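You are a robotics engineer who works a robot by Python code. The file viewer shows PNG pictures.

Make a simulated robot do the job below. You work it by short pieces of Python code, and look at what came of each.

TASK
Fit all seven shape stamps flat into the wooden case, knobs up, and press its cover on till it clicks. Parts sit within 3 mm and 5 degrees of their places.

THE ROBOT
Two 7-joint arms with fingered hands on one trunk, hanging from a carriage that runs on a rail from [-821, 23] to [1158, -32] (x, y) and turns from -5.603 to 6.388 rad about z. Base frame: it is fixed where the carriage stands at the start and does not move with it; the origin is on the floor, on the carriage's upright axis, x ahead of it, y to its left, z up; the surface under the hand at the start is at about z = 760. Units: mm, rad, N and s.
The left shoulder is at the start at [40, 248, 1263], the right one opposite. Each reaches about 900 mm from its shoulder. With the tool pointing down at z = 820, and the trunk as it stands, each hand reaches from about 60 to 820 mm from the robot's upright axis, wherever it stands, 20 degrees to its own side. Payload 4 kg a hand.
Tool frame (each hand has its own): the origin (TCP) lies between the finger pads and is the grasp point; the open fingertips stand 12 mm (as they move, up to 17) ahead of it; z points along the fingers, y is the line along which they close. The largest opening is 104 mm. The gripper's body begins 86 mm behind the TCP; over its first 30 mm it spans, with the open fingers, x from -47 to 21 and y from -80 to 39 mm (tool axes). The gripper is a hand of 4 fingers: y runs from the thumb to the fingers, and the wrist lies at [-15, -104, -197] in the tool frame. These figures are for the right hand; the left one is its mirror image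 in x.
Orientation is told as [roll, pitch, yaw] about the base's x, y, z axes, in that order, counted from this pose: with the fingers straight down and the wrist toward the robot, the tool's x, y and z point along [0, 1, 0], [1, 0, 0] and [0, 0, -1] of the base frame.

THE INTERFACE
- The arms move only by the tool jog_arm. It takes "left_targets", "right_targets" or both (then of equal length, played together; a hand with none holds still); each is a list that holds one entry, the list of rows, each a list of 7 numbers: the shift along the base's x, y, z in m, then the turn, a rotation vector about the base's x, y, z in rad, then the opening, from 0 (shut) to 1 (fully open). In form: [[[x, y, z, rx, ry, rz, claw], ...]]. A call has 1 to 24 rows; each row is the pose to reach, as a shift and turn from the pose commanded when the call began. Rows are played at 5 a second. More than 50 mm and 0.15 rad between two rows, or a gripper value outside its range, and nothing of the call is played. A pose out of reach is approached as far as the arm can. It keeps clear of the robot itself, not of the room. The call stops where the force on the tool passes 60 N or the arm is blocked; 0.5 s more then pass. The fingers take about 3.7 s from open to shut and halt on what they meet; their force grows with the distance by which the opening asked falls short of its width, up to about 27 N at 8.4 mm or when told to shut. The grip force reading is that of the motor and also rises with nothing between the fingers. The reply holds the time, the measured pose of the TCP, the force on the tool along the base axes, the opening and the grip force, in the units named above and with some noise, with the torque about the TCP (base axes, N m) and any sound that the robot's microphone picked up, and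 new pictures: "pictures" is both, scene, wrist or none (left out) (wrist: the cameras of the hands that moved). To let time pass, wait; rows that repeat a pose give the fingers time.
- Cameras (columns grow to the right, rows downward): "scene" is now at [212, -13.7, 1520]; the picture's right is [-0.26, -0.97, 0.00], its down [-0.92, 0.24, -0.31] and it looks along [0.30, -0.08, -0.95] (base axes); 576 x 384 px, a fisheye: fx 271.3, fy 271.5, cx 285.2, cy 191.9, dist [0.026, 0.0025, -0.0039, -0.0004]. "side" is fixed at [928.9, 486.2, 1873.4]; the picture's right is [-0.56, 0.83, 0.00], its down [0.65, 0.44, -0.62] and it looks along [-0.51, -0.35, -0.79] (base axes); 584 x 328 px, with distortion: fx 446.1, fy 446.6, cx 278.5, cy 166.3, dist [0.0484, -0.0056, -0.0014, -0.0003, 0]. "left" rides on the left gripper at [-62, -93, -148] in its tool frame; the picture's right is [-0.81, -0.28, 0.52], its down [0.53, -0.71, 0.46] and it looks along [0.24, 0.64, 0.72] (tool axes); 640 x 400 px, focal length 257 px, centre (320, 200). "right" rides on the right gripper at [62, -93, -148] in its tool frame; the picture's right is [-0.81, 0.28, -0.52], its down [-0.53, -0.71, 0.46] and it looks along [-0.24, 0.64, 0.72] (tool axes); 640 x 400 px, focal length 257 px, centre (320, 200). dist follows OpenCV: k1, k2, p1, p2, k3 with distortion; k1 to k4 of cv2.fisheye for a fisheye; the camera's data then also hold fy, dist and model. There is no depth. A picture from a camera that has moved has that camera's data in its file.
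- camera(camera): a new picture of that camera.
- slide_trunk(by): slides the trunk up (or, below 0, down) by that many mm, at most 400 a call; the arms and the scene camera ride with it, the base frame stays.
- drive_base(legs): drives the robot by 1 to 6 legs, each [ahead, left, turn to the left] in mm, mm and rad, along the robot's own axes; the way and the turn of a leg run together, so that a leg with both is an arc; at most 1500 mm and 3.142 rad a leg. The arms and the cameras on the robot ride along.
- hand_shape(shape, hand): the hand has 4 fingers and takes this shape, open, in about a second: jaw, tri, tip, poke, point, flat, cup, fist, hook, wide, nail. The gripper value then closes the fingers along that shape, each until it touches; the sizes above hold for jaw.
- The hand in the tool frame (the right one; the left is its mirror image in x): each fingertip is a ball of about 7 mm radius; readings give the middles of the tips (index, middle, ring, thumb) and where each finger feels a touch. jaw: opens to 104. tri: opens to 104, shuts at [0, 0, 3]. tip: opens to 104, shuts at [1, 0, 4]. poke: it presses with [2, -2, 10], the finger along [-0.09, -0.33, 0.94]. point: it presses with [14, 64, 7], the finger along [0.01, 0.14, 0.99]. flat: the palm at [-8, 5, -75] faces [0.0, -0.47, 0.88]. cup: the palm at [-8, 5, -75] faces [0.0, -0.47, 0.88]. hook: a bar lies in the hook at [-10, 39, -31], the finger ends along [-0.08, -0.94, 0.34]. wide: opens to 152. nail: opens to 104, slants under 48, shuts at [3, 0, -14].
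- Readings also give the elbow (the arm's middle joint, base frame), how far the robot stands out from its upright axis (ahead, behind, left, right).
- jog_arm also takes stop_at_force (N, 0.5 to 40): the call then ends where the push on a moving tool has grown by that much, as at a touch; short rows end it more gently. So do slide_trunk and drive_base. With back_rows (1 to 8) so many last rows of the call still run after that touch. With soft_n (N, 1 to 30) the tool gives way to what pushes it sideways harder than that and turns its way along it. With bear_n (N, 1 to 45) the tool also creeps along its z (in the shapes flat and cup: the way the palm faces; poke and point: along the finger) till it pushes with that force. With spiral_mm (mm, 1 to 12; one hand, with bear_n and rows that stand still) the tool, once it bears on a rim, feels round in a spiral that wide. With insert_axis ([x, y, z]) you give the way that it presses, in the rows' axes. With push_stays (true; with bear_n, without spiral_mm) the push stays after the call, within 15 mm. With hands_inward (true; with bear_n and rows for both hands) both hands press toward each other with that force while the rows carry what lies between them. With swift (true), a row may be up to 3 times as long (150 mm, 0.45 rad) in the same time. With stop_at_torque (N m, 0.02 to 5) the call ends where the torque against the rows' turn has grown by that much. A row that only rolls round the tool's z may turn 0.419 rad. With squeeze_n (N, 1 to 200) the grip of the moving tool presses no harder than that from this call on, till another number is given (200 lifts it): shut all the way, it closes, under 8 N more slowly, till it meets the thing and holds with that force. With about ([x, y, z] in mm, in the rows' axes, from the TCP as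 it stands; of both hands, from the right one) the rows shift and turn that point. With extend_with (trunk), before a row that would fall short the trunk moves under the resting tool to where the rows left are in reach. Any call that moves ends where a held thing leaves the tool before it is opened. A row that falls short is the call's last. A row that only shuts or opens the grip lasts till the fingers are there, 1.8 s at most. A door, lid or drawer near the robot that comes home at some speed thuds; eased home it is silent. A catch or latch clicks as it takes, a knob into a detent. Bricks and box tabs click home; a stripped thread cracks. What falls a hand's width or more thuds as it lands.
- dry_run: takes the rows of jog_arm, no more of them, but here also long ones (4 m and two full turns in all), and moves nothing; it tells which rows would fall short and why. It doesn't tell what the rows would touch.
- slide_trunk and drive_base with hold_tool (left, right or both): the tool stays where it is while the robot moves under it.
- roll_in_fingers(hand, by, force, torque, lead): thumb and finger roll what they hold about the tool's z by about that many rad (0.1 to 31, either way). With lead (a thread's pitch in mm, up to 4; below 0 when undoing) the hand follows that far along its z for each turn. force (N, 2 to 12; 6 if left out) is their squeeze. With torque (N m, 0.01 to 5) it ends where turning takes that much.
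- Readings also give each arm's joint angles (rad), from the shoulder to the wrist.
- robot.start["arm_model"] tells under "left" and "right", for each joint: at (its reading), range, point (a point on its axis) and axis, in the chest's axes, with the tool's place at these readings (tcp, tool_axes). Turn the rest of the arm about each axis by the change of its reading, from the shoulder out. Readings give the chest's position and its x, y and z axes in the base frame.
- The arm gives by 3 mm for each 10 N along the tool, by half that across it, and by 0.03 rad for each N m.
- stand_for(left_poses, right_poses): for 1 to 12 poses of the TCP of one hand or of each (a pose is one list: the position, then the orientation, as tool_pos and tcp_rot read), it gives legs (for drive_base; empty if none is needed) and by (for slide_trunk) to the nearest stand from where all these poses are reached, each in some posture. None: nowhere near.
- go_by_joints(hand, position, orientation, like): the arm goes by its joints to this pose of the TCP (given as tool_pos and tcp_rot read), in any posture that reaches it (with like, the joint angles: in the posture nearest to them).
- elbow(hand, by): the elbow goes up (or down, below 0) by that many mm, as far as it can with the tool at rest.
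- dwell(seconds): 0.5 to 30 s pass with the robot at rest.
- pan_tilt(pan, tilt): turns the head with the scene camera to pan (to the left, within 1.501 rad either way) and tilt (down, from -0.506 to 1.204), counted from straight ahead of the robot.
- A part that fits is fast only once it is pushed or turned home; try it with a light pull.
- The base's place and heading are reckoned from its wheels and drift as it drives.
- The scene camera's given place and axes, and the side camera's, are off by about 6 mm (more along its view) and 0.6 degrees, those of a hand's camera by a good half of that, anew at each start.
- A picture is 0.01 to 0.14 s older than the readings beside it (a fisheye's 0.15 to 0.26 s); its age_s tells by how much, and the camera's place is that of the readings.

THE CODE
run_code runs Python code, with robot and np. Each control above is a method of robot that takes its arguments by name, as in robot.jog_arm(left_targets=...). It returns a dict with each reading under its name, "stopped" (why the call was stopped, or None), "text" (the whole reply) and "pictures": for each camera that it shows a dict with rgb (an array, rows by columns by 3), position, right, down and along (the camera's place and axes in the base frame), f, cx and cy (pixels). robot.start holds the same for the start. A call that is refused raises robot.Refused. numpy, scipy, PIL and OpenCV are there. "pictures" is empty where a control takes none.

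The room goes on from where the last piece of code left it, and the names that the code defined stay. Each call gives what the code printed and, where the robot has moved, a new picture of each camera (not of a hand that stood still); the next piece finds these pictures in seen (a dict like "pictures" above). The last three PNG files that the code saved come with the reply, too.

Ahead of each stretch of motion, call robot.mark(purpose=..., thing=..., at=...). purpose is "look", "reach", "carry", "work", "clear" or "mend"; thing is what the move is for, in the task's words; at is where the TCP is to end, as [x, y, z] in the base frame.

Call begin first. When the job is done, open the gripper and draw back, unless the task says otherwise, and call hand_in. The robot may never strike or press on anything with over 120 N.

Request:
begin()

```text
The code runs in /workdir/runs/start0.
time_s: 0.0
left_tool_pos: [489.1, 339.6, 1026.2]
left_tcp_rot: [0.0, -0.001, 0.0]
left_wrist_force: [0.8, -0.2, 0.1]
left_wrist_torque: [0.0, -0.01, -0.01]
left_opening: 103.5
left_gripper_force: 0.1
left_shape: jaw
left_fingertips: [[-7.3, 57.8, 2.1], [11.0, 59.6, 3.8], [28.1, 59.9, 0.0], [-0.2, -58.5, 1.6]]
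left_joint angles: [0.164, 0.782, 0.026, 2.199, 0.689, -1.578, 0.41]
left_elbow: [106.7, 477.8, 1039.9]
right_tool_pos: [444.7, -116.2, 1050.6]
right_tcp_rot: [-0.001, 0.0, 0.0]
right_wrist_force: [0.6, -0.6, 0.6]
right_wrist_torque: [-0.01, -0.02, 0.02]
right_opening: 103.7
right_gripper_force: 0.1
right_shape: jaw
right_fingertips: [[6.8, 57.8, 2.3], [-10.7, 58.7, 4.1], [-28.2, 58.5, 0.5], [-0.2, -59.4, 2.8]]
right_joint angles: [0.278, -0.052, -0.372, 2.337, -0.194, -2.002, 0.251]
right_elbow: [157.7, -218.7, 962.8]
trunk travel left (down, up): [-385.0, 378.0]
robot x, y, heading: [-1.5, -2.0, -0.0]
stands out: [565.0, 94.0, 558.0, 307.0]
chest position: [0.7, -0.7, 1264.0]
chest axes: [[1.0, 0.0, 0.0], [0.0, 1.0, 0.0], [0.0, 0.0, 1.0]]
head pan, tilt: [-0.258, 1.251]
at 0 s; pictures: scene, right, left, side
```

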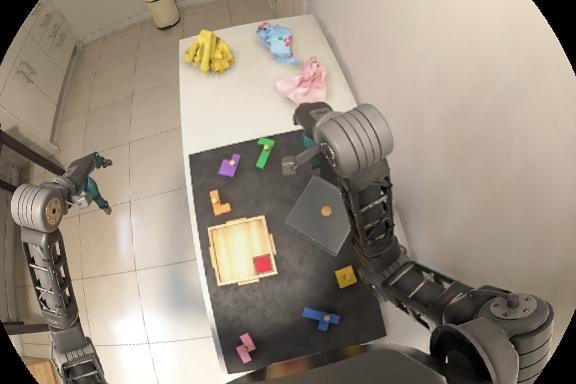

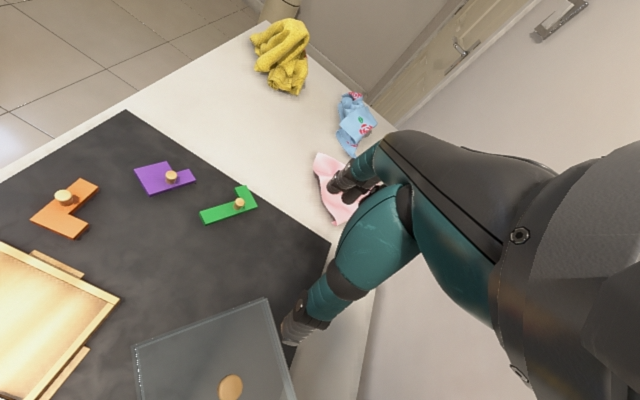

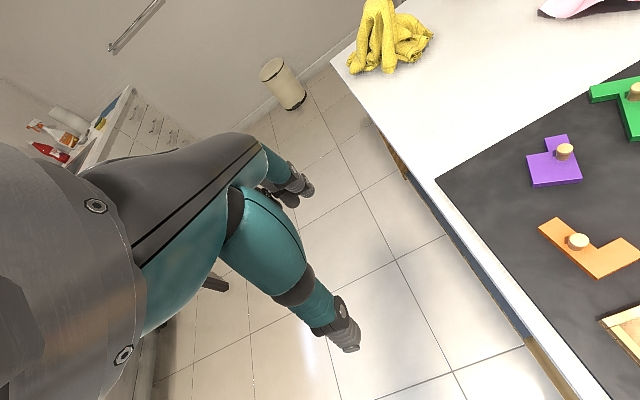

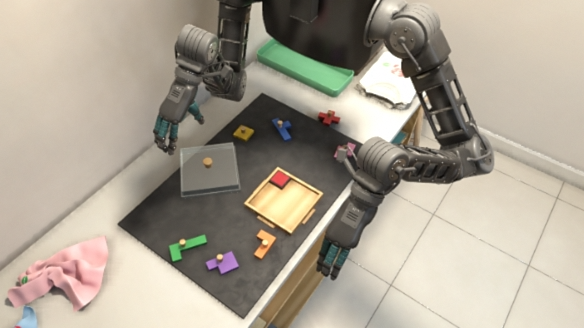

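```python
import cv2, os, json
from PIL import Image
print(os.getcwd())
S = robot.start
print(S.keys())
for k,v in S['pictures'].items():
    print(k, {a:(b if a!='rgb' else b.shape) for a,b in v.items()})
print(S['arm_model'])
def crop(p, box, sc, name):
    im = p['rgb'] if isinstance(p,dict) else p
    x0,y0,x1,y1 = box
    c = cv2.resize(np.ascontiguousarray(im[y0:y1,x0:x1]), None, fx=sc, fy=sc, interpolation=cv2.INTER_CUBIC)
    Image.fromarray(c).save(name)
crop(S['pictures']['scene'], (180,120,400,384), 5, 'a.png')
crop(S['pictures']['side'], (140,90,380,300), 5, 'b.png')
```

```text
/workdir/runs/start0
dict_keys(['stopped', 'text', 'time_s', 'left_tool_pos', 'left_tcp_rot', 'left_wrist_force', 'left_wrist_torque', 'left_opening', 'left_gripper_force', 'left_shape', 'left_fingertips', 'left_joint angles', 'left_elbow', 'right_tool_pos', 'right_tcp_rot', 'right_wrist_force', 'right_wrist_torque', 'right_opening', 'right_gripper_force', 'right_shape', 'right_fingertips', 'right_joint angles', 'right_elbow', 'trunk travel left (down, up)', 'robot x, y, heading', 'stands out', 'chest position', 'chest axes', 'head pan, tilt', 'pictures', 'arm_model'])
scene {'position': array([ 212. ,  -13.7, 1520. ]), 'right': array([-0.2558, -0.9667,  0.    ]), 'down': array([-0.9181,  0.243 , -0.3132]), 'along': array([ 0.3028, -0.0801, -0.9497]), 'f': 271.3, 'cx': 285.2, 'cy': 191.9, 'fy': 271.5, 'dist': array([ 0.026 ,  0.0025, -0.0039, -0.0004]), 'model': 'fisheye', 'age_s': 0.175, 'rgb': (384, 576, 3)}
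right {'position': array([ 351.3,  -54.2, 1198.9]), 'right': array([ 0.2771, -0.8104,  0.5163]), 'down': array([-0.7134, -0.5335, -0.4545]), 'along': array([ 0.6437, -0.2423, -0.7259]), 'f': 257.0, 'cx': 320.0, 'cy': 200.0, 'age_s': 0.036, 'rgb': (400, 640, 3)}
left {'position': array([ 397.3,  277.9, 1174.1]), 'right': array([-0.2755, -0.8102, -0.5174]), 'down': array([-0.7128,  0.5333, -0.4556]), 'along': array([ 0.645 ,  0.2433, -0.7244]), 'f': 257.0, 'cx': 320.0, 'cy': 200.0, 'age_s': 0.039, 'rgb': (400, 640, 3)}
side {'position': array([ 928.9,  486.2, 1873.4]), 'right': array([-0.5635,  0.8261,  0.    ]), 'down': array([ 0.6496,  0.4431, -0.6179]), 'along': array([-0.5104, -0.3482, -0.7863]), 'f': 446.1, 'cx': 278.5, 'cy': 166.3, 'fy': 446.6, 'dist': array([ 0.0484, -0.0056, -0.0014, -0.0003,  0.    ]), 'model': 'radial', 'age_s': 0.098, 'rgb': (328, 584, 3)}
{'left': {'at': [0.16336, 0.78191, 0.02566, 2.19894, 0.68906, -1.57795, 0.4105], 'range': [[-1.15192, 2.96706], [-0.40143, 2.56563], [-2.56563, 2.56563], [0.03491, 2.51327], [-2.86234, 2.86234], [-2.00713, 2.00713], [-3.00197, 3.00197]], 'point': [[40.0, 176.5, 0.0], [40.0, 248.3, 0.0], [51.2, 316.9, -68.1], [107.7, 477.5, -221.6], [210.2, 450.4, -173.1], [384.2, 355.0, -39.8], [417.3, 355.0, -83.7]], 'axis': [[0.0, -1.0, 0.0], [0.9867, 0.0, 0.1627], [-0.1154, -0.7046, 0.7001], [0.14, -0.7094, -0.6908], [-0.7278, 0.3993, -0.5575], [-0.3188, -0.9168, -0.2404], [-0.6019, -0.0001, 0.7986]], 'slides': [False, False, False, False, False, False, False], 'tcp': [488.6, 340.0, -237.1], 'tool_axes': [[0.0001, 1.0, 0.0003], [1.0, -0.0001, 0.0], [0.0, 0.0003, -1.0]]}, 'right': {'at': [0.27768, -0.05166, -0.37176, 2.33769, -0.19443, -2.00189, 0.25063], 'range': [[-1.15192, 2.96706], [-0.40143, 2.56563], [-2.56563, 2.56563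], [0.03491, 2.51327], [-2.86234, 2.86234], [-2.00713, 2.00713], [-3.00197, 3.00197]], 'point': [[40.0, -176.5, 0.0], [40.0, -248.3, 0.0], [66.6, -243.2, -93.5], [156.2, -220.3, -303.2], [232.1, -186.1, -221.5], [340.0, -132.3, -15.1], [373.1, -132.2, -59.1]], 'axis': [[0.0, -1.0, 0.0], [-0.9617, 0.0, -0.2742], [0.2738, 0.0517, -0.9604], [0.3625, -0.9305, 0.0532], [0.4515, 0.2253, 0.8634], [0.1981, -0.9688, 0.1492], [0.6018, 0.0001, -0.7986]], 'slides': [False, False, False, False, False, False, False], 'tcp': [444.5, -117.2, -212.4], 'tool_axes': [[0.0, 1.0, 0.0001], [1.0, 0.0, 0.0], [0.0, 0.0001, -1.0]]}}
at 0 s; pictures: a.png, b.png
```

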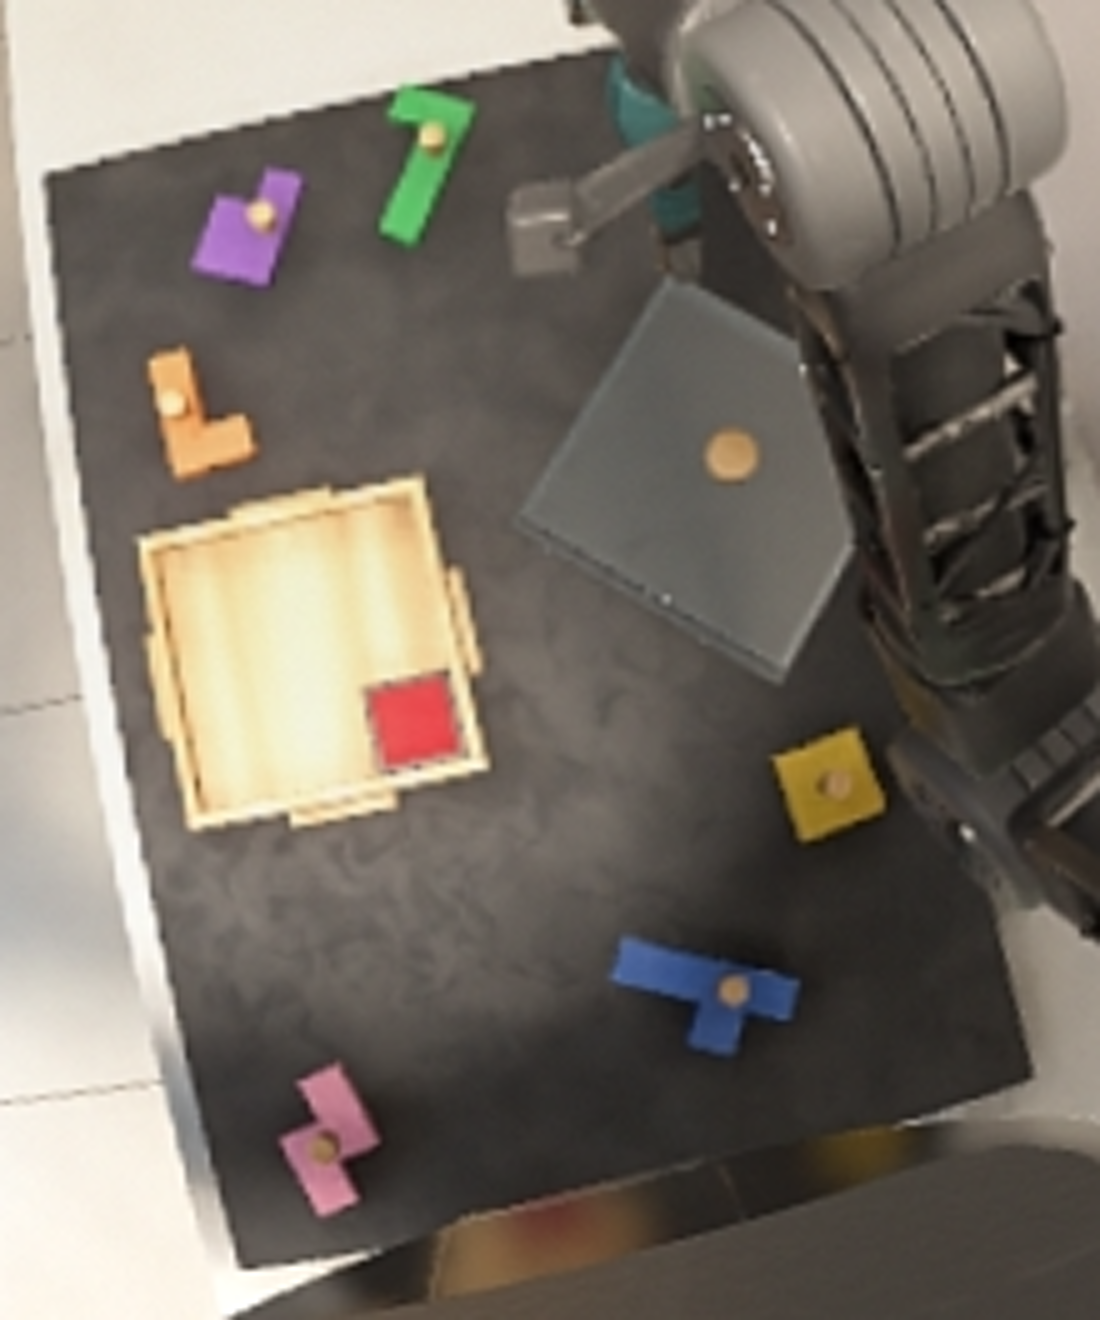

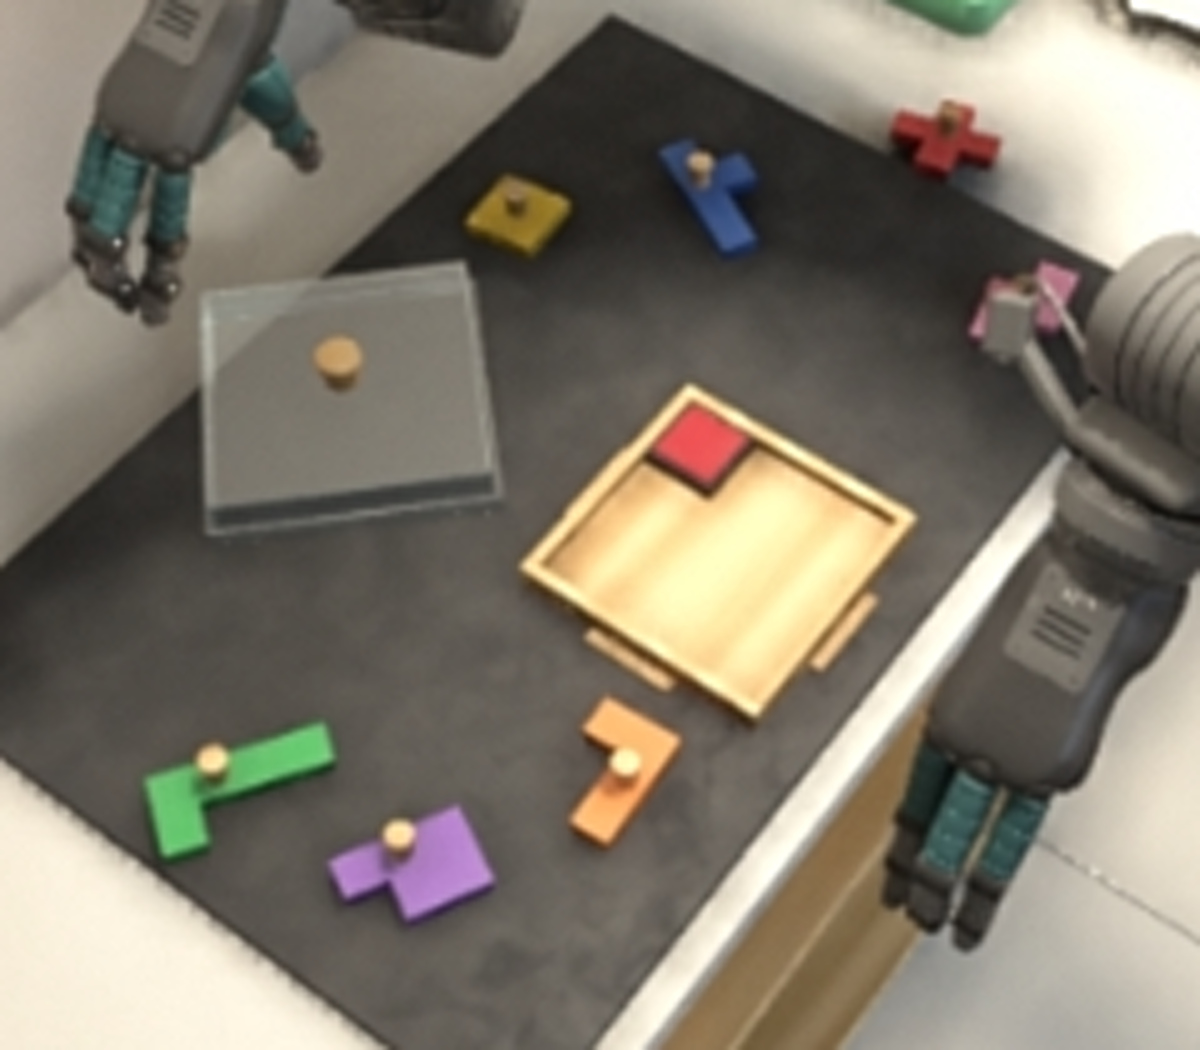

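```python
import time
from scipy.spatial.transform import Rotation as Rot
from scipy.optimize import least_squares
def camR(p): 
    R=np.array([p['right'],p['down'],p['along']],float)
    u,s,vt=np.linalg.svd(R); return u@vt
def proj(p, X):
    X=np.asarray(X,float); sh=X.shape[:-1]
    c=(X.reshape(-1,3)-p['position'])@camR(p).T
    x=c[:,0]/c[:,2]; y=c[:,1]/c[:,2]
    m=p.get('model')
    if m=='fisheye':
        r=np.hypot(x,y); th=np.arctan(r); k=p['dist']
        td=th*(1+k[0]*th**2+k[1]*th**4+k[2]*th**6+k[3]*th**8)
        s=np.where(r>1e-9,td/np.maximum(r,1e-9),1); x=x*s;y=y*s
    elif m=='radial':
        k1,k2,p1,p2,k3=p['dist']; r2=x*x+y*y
        s=1+k1*r2+k2*r2**2+k3*r2**3
        x,y=x*s+2*p1*x*y+p2*(r2+2*x*x), y*s+p1*(r2+2*y*y)+2*p2*x*y
    return np.stack([p['f']*x+p['cx'],p.get('fy',p['f'])*y+p['cy']],-1).reshape(sh+(2,))
def ray(p, uv):
    uv=np.asarray(uv,float).reshape(-1,1,2)
    K=np.array([[p['f'],0,p['cx']],[0,p.get('fy',p['f']),p['cy']],[0,0,1]])
    m=p.get('model')
    if m=='fisheye': n=cv2.fisheye.undistortPoints(uv,K,np.array(p['dist'],float))
    elif m=='radial': n=cv2.undistortPoints(uv,K,np.array(p['dist'],float))
    else: n=cv2.undistortPoints(uv,K,None)
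    n=n.reshape(-1,2); d=np.c_[n,np.ones(len(n))]@camR(p)
    return d/np.linalg.norm(d,axis=1)[:,None]
def onz(p,uv,z):
    d=ray(p,uv); t=(z-p['position'][2])/d[:,2]
    return p['position']+d*t[:,None]
def tri(obs):
    A=np.zeros((3,3));b=np.zeros(3)
    for p,uv in obs:
        d=ray(p,uv)[0]; M=np.eye(3)-np.outer(d,d); A+=M; b+=M@p['position']
    X=np.linalg.solve(A,b)
    return X,[np.round(proj(p,X)-uv,1) for p,uv in obs]
def avgpic(cam,n=8):
    ps=[robot.camera(camera=cam)['pictures'][cam] for i in range(n)]
    p=dict(ps[0]); p['rgbf']=np.mean([q['rgb'].astype(np.float32) for q in ps],0)
    p['rgb']=np.clip(p['rgbf']+.5,0,255).astype(np.uint8)
    for k in ['position','right','down','along']: p[k]=np.mean([q[k] for q in ps],0)
    p['sd']=np.std([q['position'] for q in ps],0)
    return p
def rect(p,z,xr,yr,sc=2):
    # image: up = +x, left = +y
    xs=np.arange(xr[1],xr[0],-1/sc); ys=np.arange(yr[1],yr[0],-1/sc)
    X,Y=np.meshgrid(xs,ys,indexing='ij')
    uv=proj(p,np.stack([X,Y,np.full_like(X,z)],-1)).astype(np.float32)
    return cv2.remap(p['rgb'],uv[...,0],uv[...,1],cv2.INTER_CUBIC)
def grid(im,xr,yr,sc,st=50):
    im=im.copy()
    for x in np.arange(np.ceil(xr[0]/st)*st,xr[1],st):
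        r=int(round((xr[1]-x)*sc)); cv2.line(im,(0,r),(8,r),(0,255,255),1); cv2.putText(im,str(int(x)),(10,r+4),0,.4,(0,255,255),1)
        for y in np.arange(np.ceil(yr[0]/st)*st,yr[1],st):
            c=int(round((yr[1]-y)*sc)); cv2.drawMarker(im,(c,r),(0,255,255),cv2.MARKER_CROSS,6,1)
    for y in np.arange(np.ceil(yr[0]/st)*st,yr[1],st):
        c=int(round((yr[1]-y)*sc)); cv2.putText(im,str(int(y)),(c-12,12),0,.4,(0,255,255),1)
    return im
P0={c:avgpic(c,8) for c in ['scene','side','left','right']}
for c in P0: print(c,P0[c]['position'],P0[c]['sd'])
xr=(-60,600);yr=(-300,160)
Image.fromarray(np.hstack([grid(rect(P0[c],770,xr,yr,2),xr,yr,2) for c in ['scene','side']])).save('a.png')
xr=(200,600)
Image.fromarray(np.hstack([grid(rect(P0[c],770,xr,yr,2),xr,yr,2) for c in ['left','right']])).save('b.png')
print(robot.camera(camera='side')['text'])
```

```text
scene [ 212.   -13.7 1520. ] [0.00000000e+00 1.77635684e-15 0.00000000e+00]
side [ 928.9  486.2 1873.4] [1.13686838e-13 5.68434189e-14 2.27373675e-13]
left [ 397.3  277.9 1174.1] [5.68434189e-14 5.68434189e-14 2.27373675e-13]
right [ 351.3  -54.2 1198.9] [5.68434189e-14 7.10542736e-15 2.27373675e-13]
taken
at 0 s; pictures: a.png, b.png
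```

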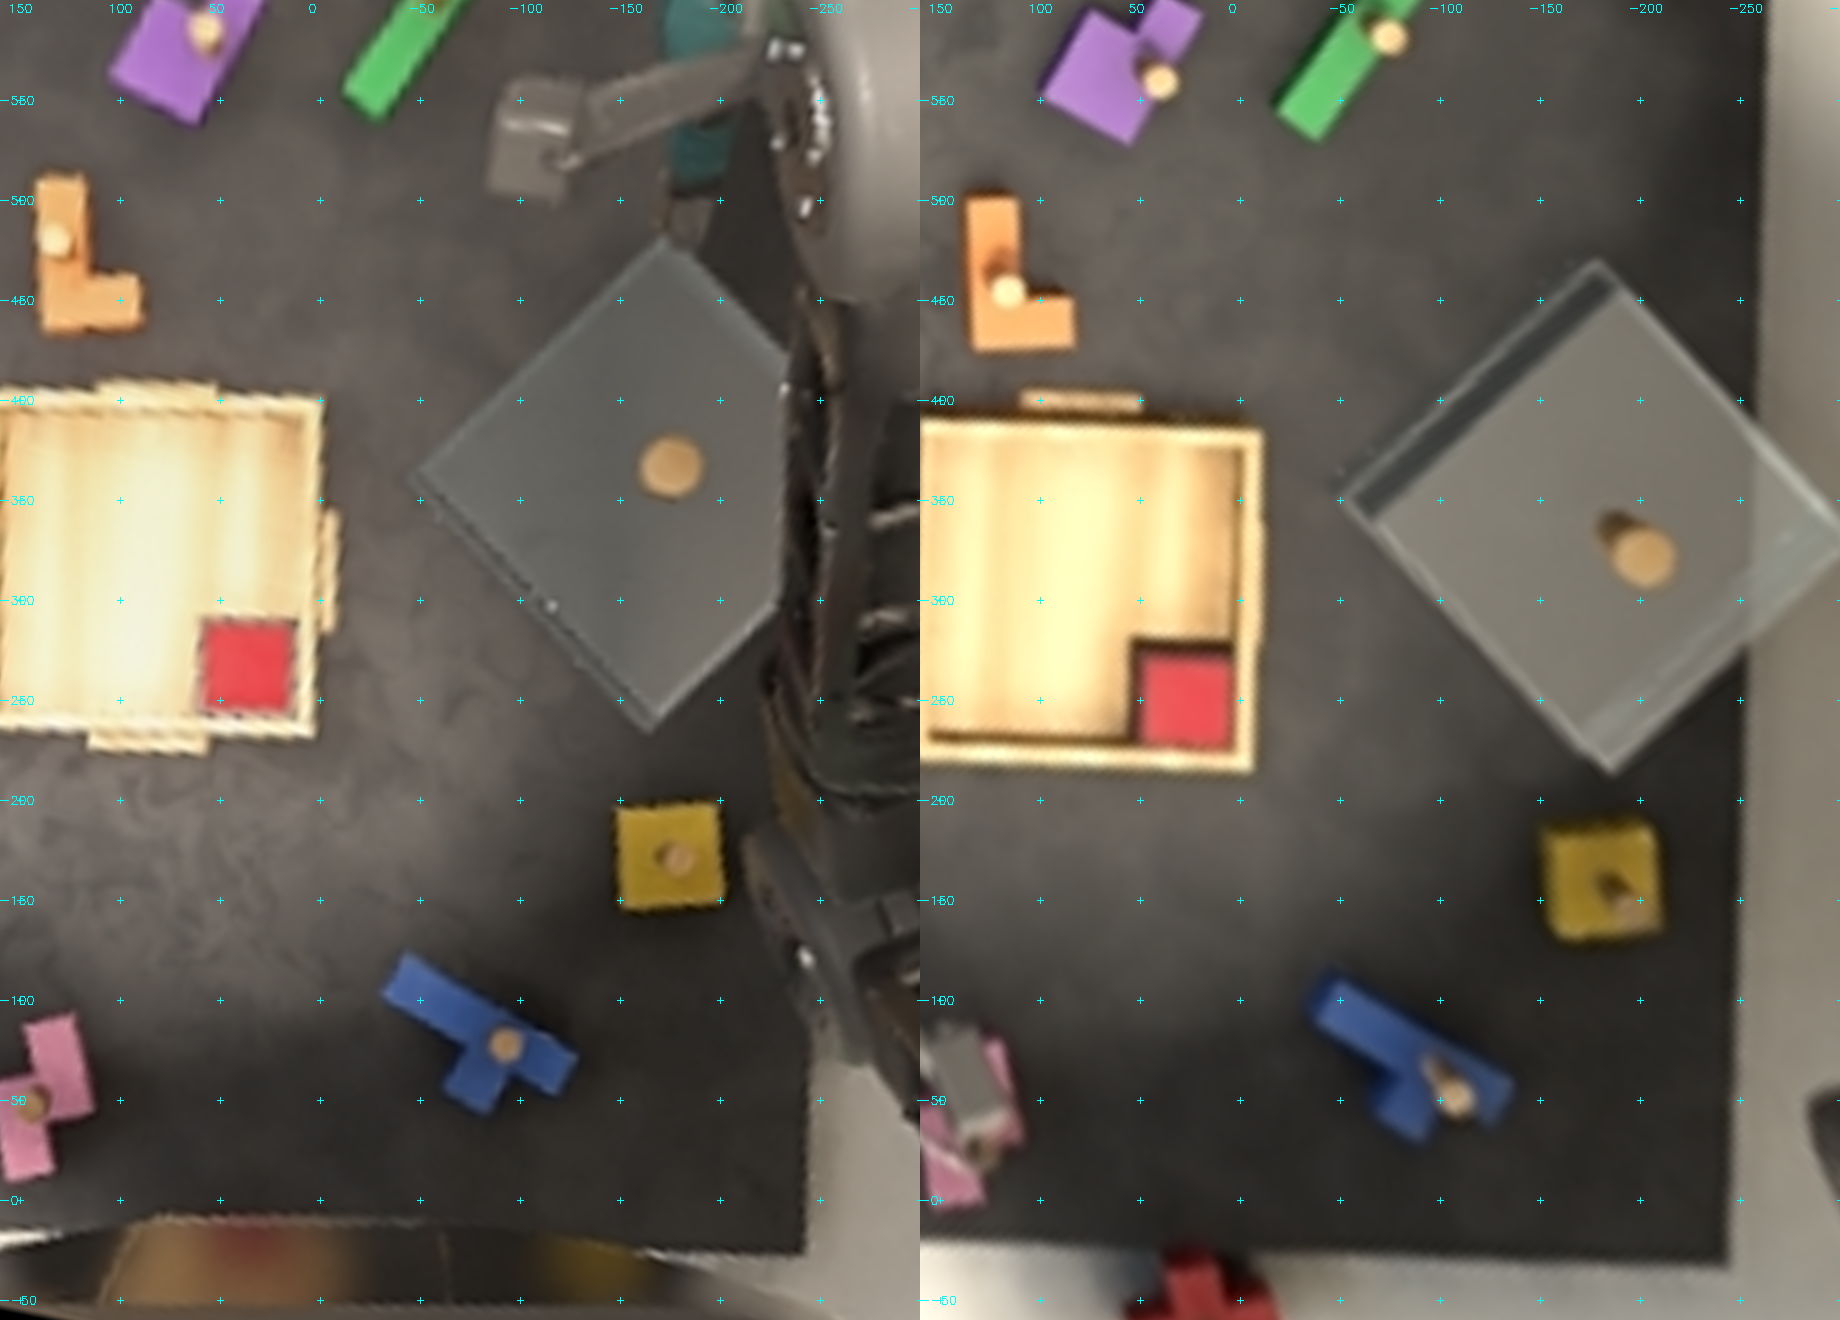

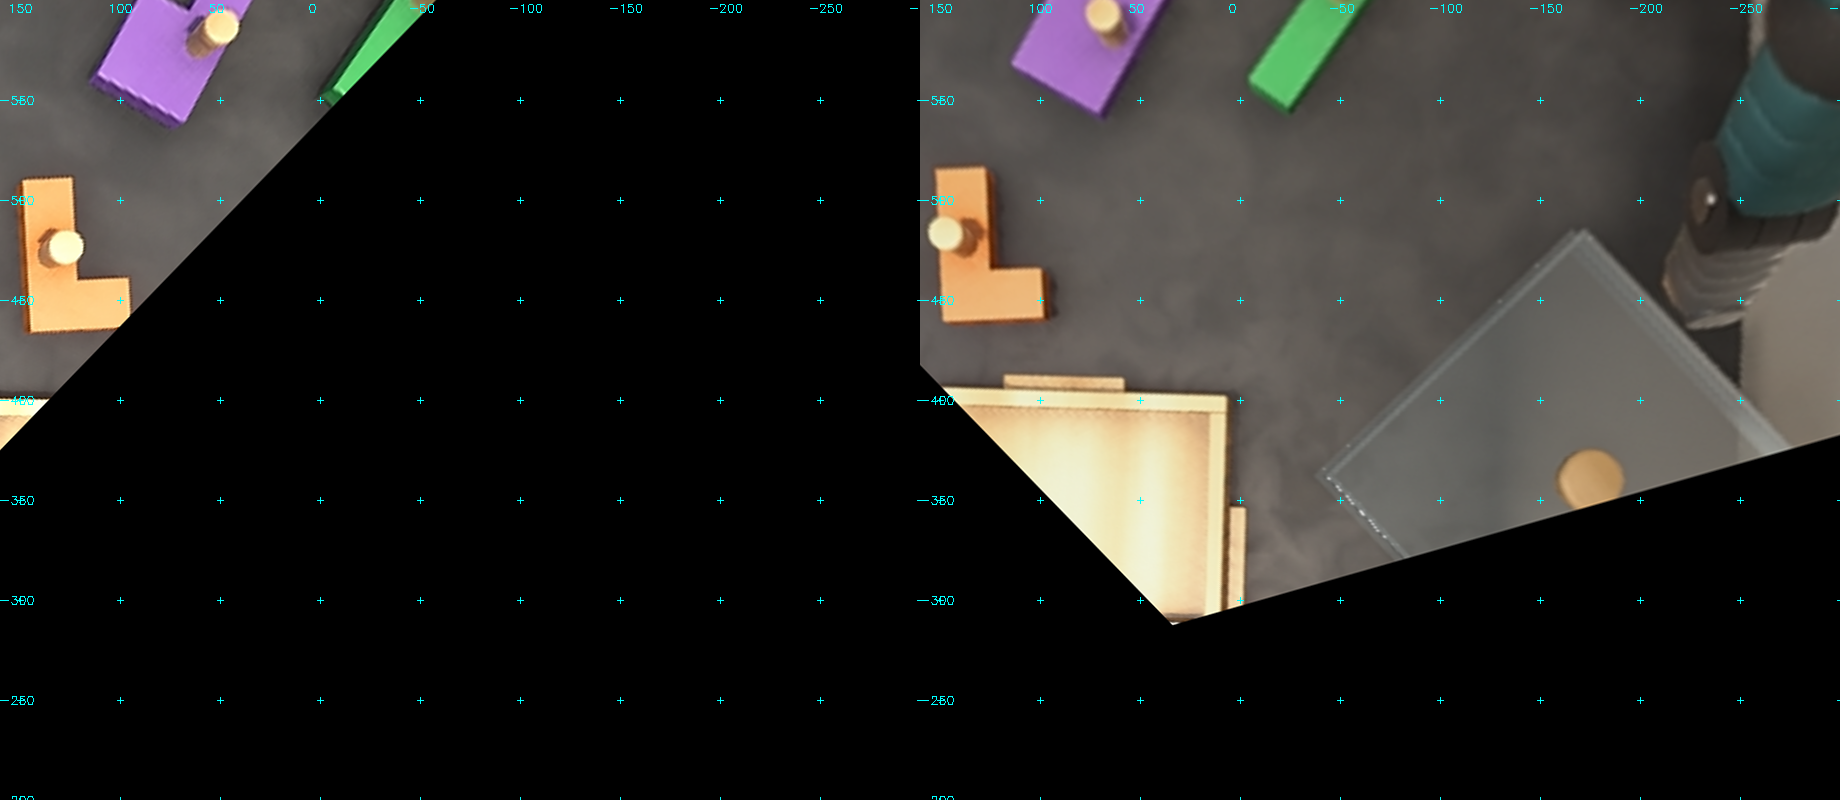

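```python
crop(P0['left'], (500,60,640,380), 5, 'a.png')
crop(P0['right'], (0,140,320,400), 5, 'b.png')
xr=(-150,680);yr=(-320,220)
Image.fromarray(np.hstack([grid(rect(P0[c],772,xr,yr,1.6),xr,yr,1.6) for c in ['scene','side']])).save('c.png')
```

```text
at 0 s; pictures: a.png, b.png, c.png
```

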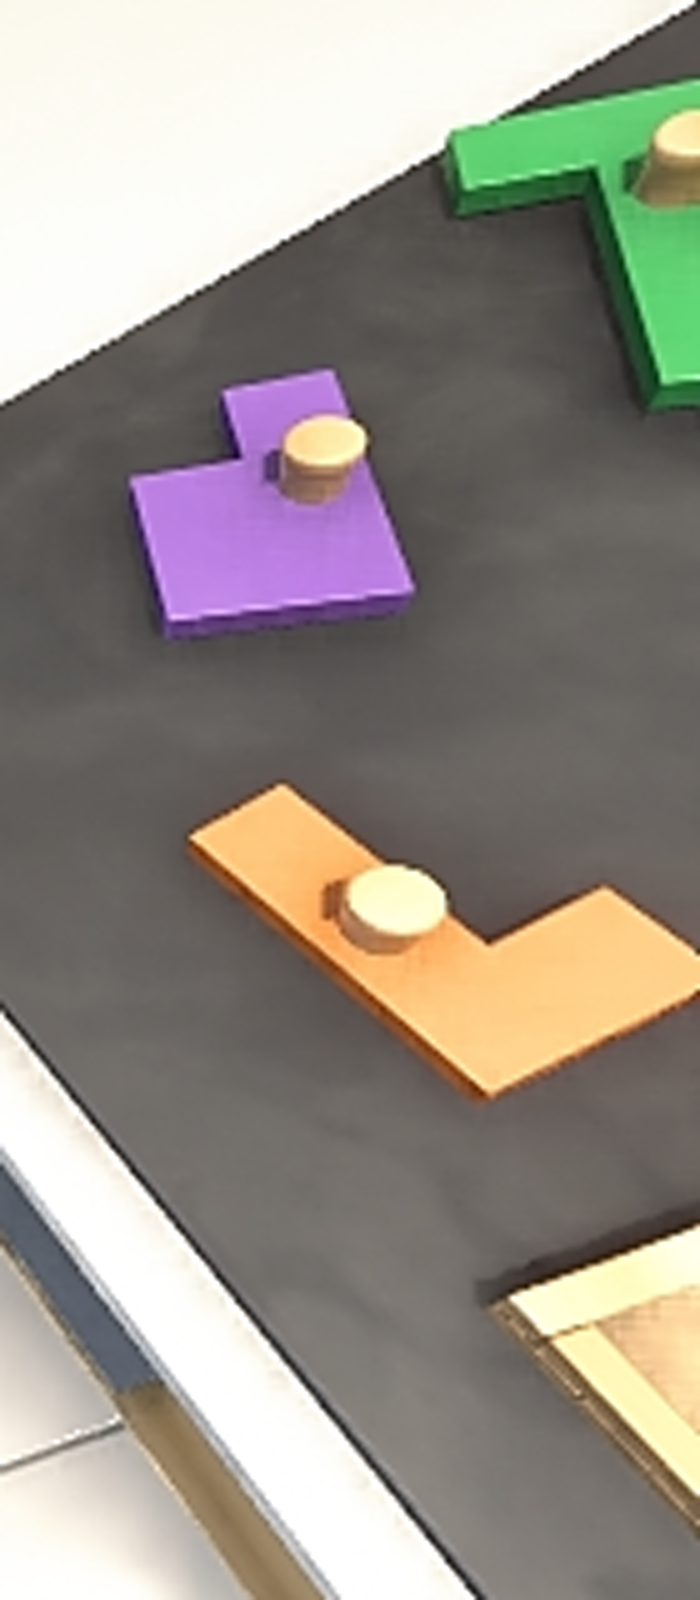

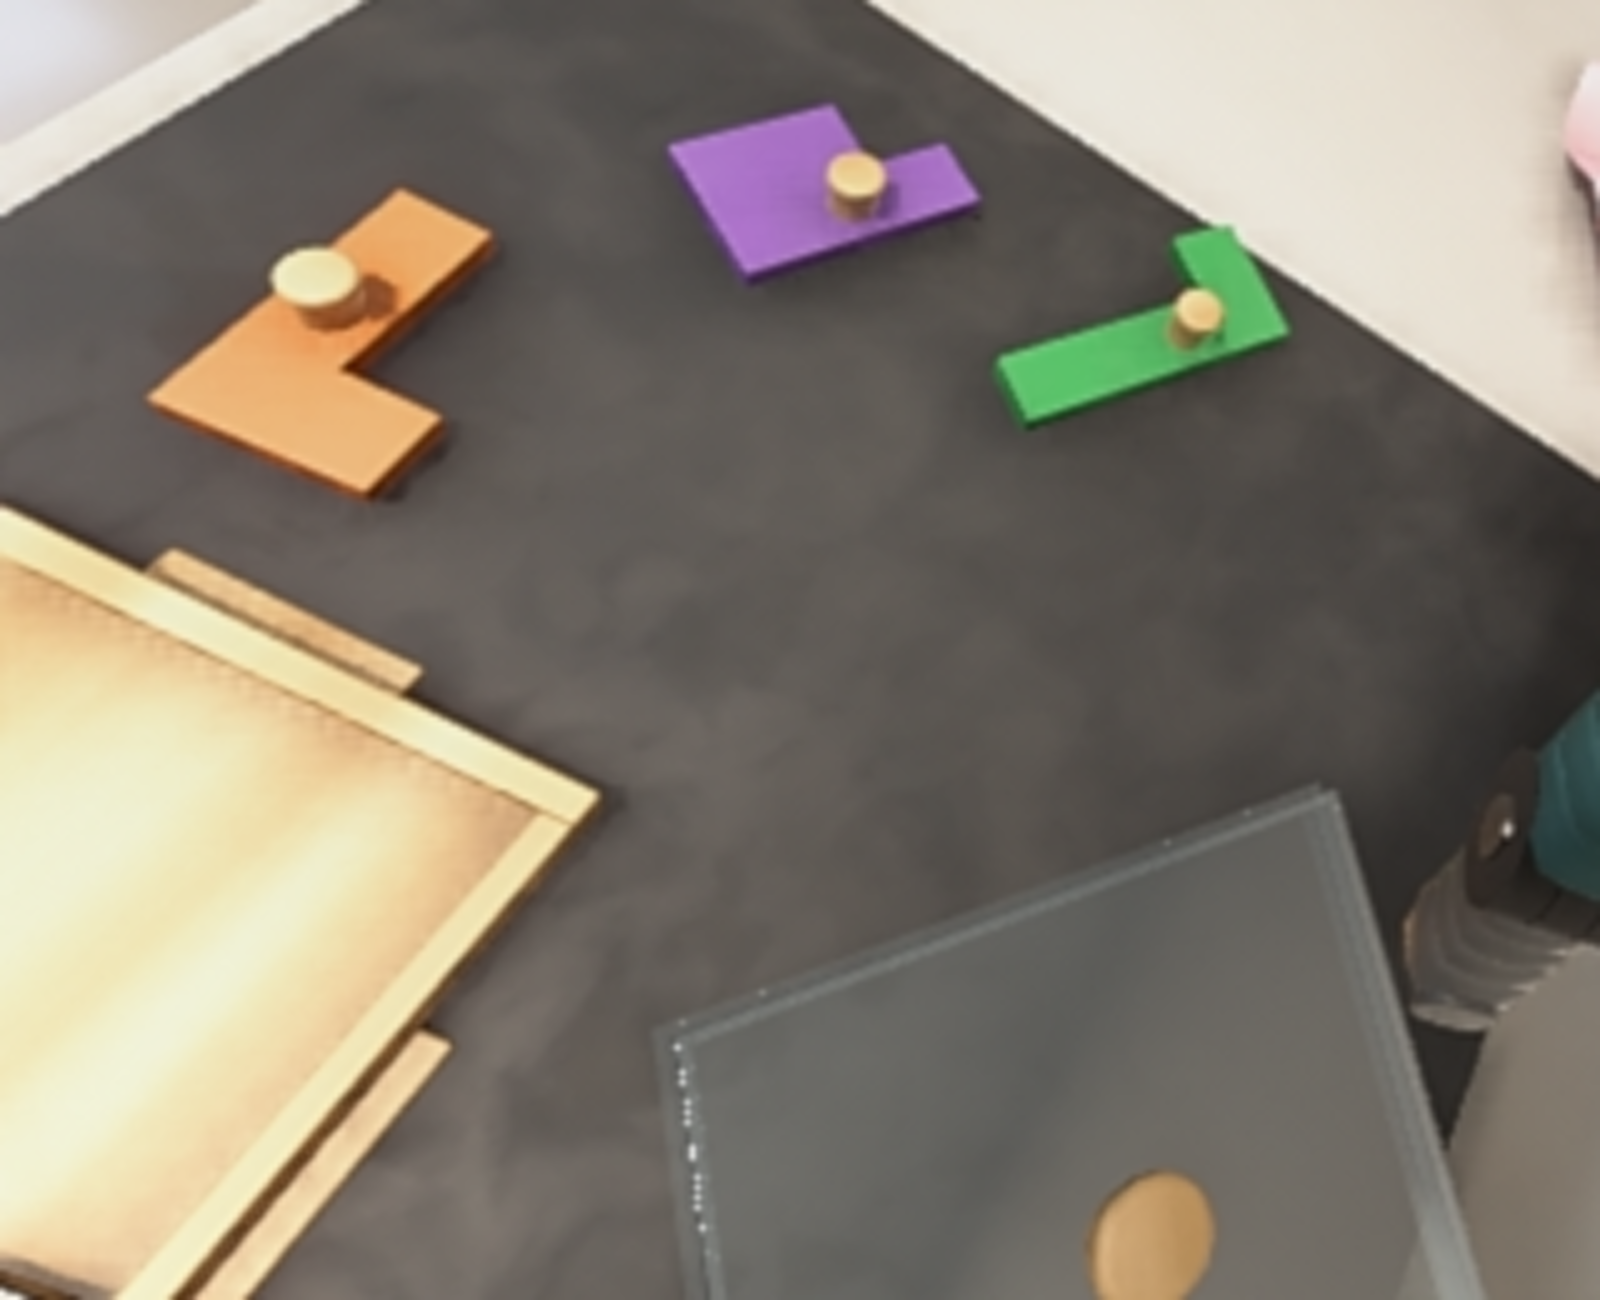

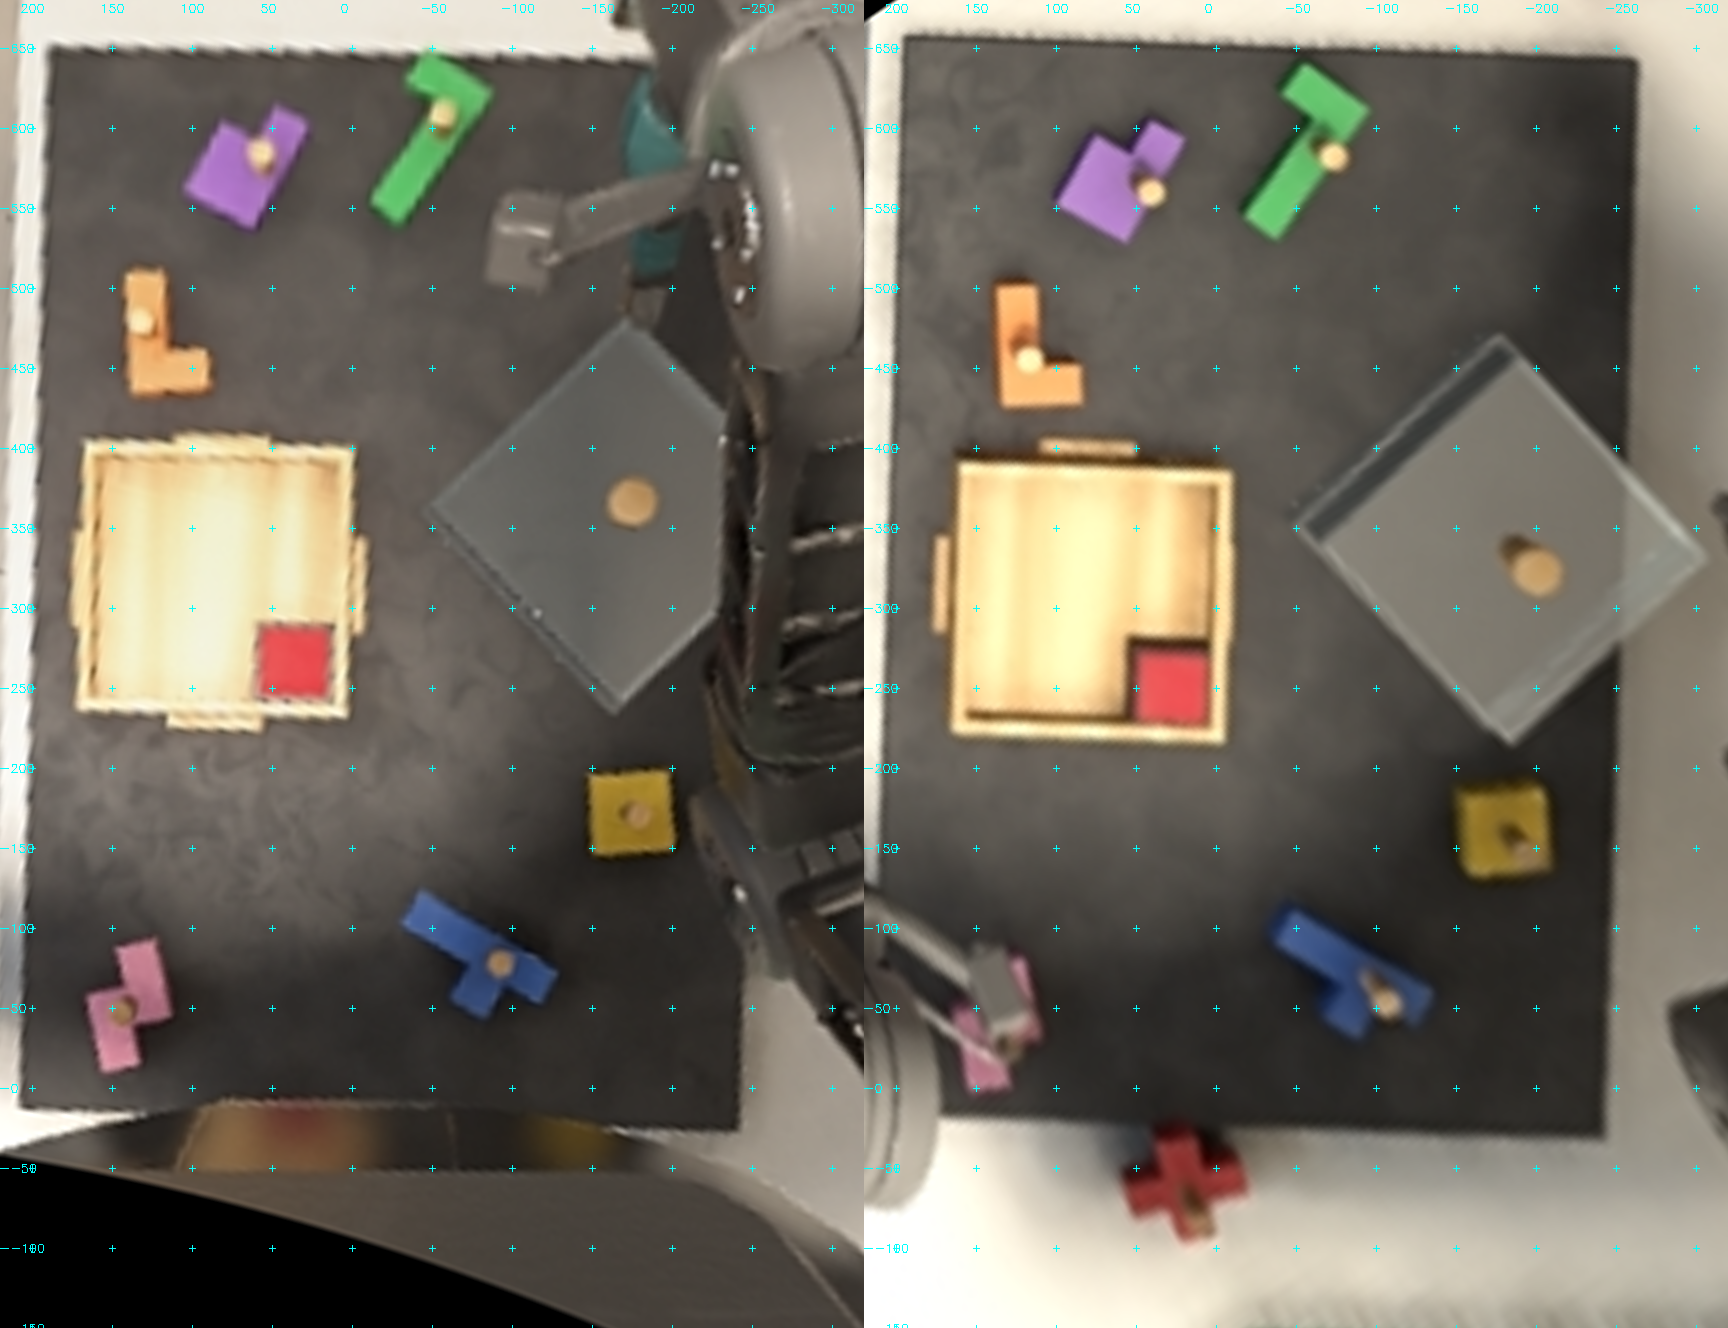

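```python
SH={'orange':[(1,0),(0,0),(-1,0),(-1,-1)],
'purple':[(1,0),(0,0),(-1,0),(0,1),(-1,1)],
'green':[(1,0),(1,1),(0,0),(-1,0),(-2,0)],
'yellow':[(.5,.5),(.5,-.5),(-.5,.5),(-.5,-.5)],
'blue':[(2,0),(1,0),(0,0),(-1,0),(0,1)],
'pink':[(0,.5),(-1,.5),(0,-.5),(1,-.5)],
'red':[(0,0),(1,0),(-1,0),(0,1),(0,-1)]}
A0={'orange':2,'purple':-30,'green':-36,'yellow':3,'blue':59,'pink':13,'red':15}
def rotc(c,k):
    for _ in range(k%4): c=[(-b,a) for a,b in c]
    return c
PL={}
for n,c in SH.items():
    L=[];seen_=set()
    for k in range(4):
        r=np.array(rotc(c,k)); m=r.min(0)
        for i in range(6):
            for j in range(6):
                q=r-m+[i,j]
                cs=frozenset((int(round(a)),int(round(b))) for a,b in q)
                if q.max()>5.01 or any(a<2 and b<2 for a,b in cs) or cs in seen_: continue
                seen_.add(cs); L.append((cs,k,tuple(np.array([i,j])-m)))
    PL[n]=L
sols=[]
def rec(free,left,cur):
    if not left: sols.append(dict(cur)); return
    c=min(free)
    for n in left:
        for pl in PL[n]:
            if c in pl[0] and pl[0]<=free:
                rec(free-pl[0],[m for m in left if m!=n],cur+[(n,pl)])
rec(frozenset((i,j) for i in range(6) for j in range(6) if not(i<2 and j<2)),list(SH),[])
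print(len(sols))
let={'orange':'O','purple':'V','green':'G','yellow':'Y','blue':'B','pink':'P','red':'R'}
for s in sols:
    for i in range(5,-1,-1):
        print(' '.join(next((let[n] for n in s if (i,j) in s[n][0]),'#') for j in range(5,-1,-1)))
    print({n:(s[n][1],tuple(map(float,s[n][2])),(s[n][1]*90-2-A0[n]+180)%360-180) for n in s})
crop(P0['side'],(0,0,584,328),3,'a.png'); crop(P0['scene'],(0,0,576,384),3,'b.png'); crop(P0['right'],(0,0,640,400),2.5,'c.png')
```

```text
1
O O O Y Y B
O V V Y Y B
G V V R B B
G V R R R B
G P P R # #
G G P P # #
{'pink': (1, (0.5, 3.0), 75), 'green': (2, (1.0, 5.0), -146), 'red': (0, (2.0, 2.0), -17), 'blue': (0, (3.0, 0.0), -61), 'purple': (2, (3.0, 4.0), -152), 'yellow': (0, (4.5, 1.5), -5), 'orange': (3, (5.0, 4.0), -94)}
at 0 s; pictures: a.png, b.png, c.png
```

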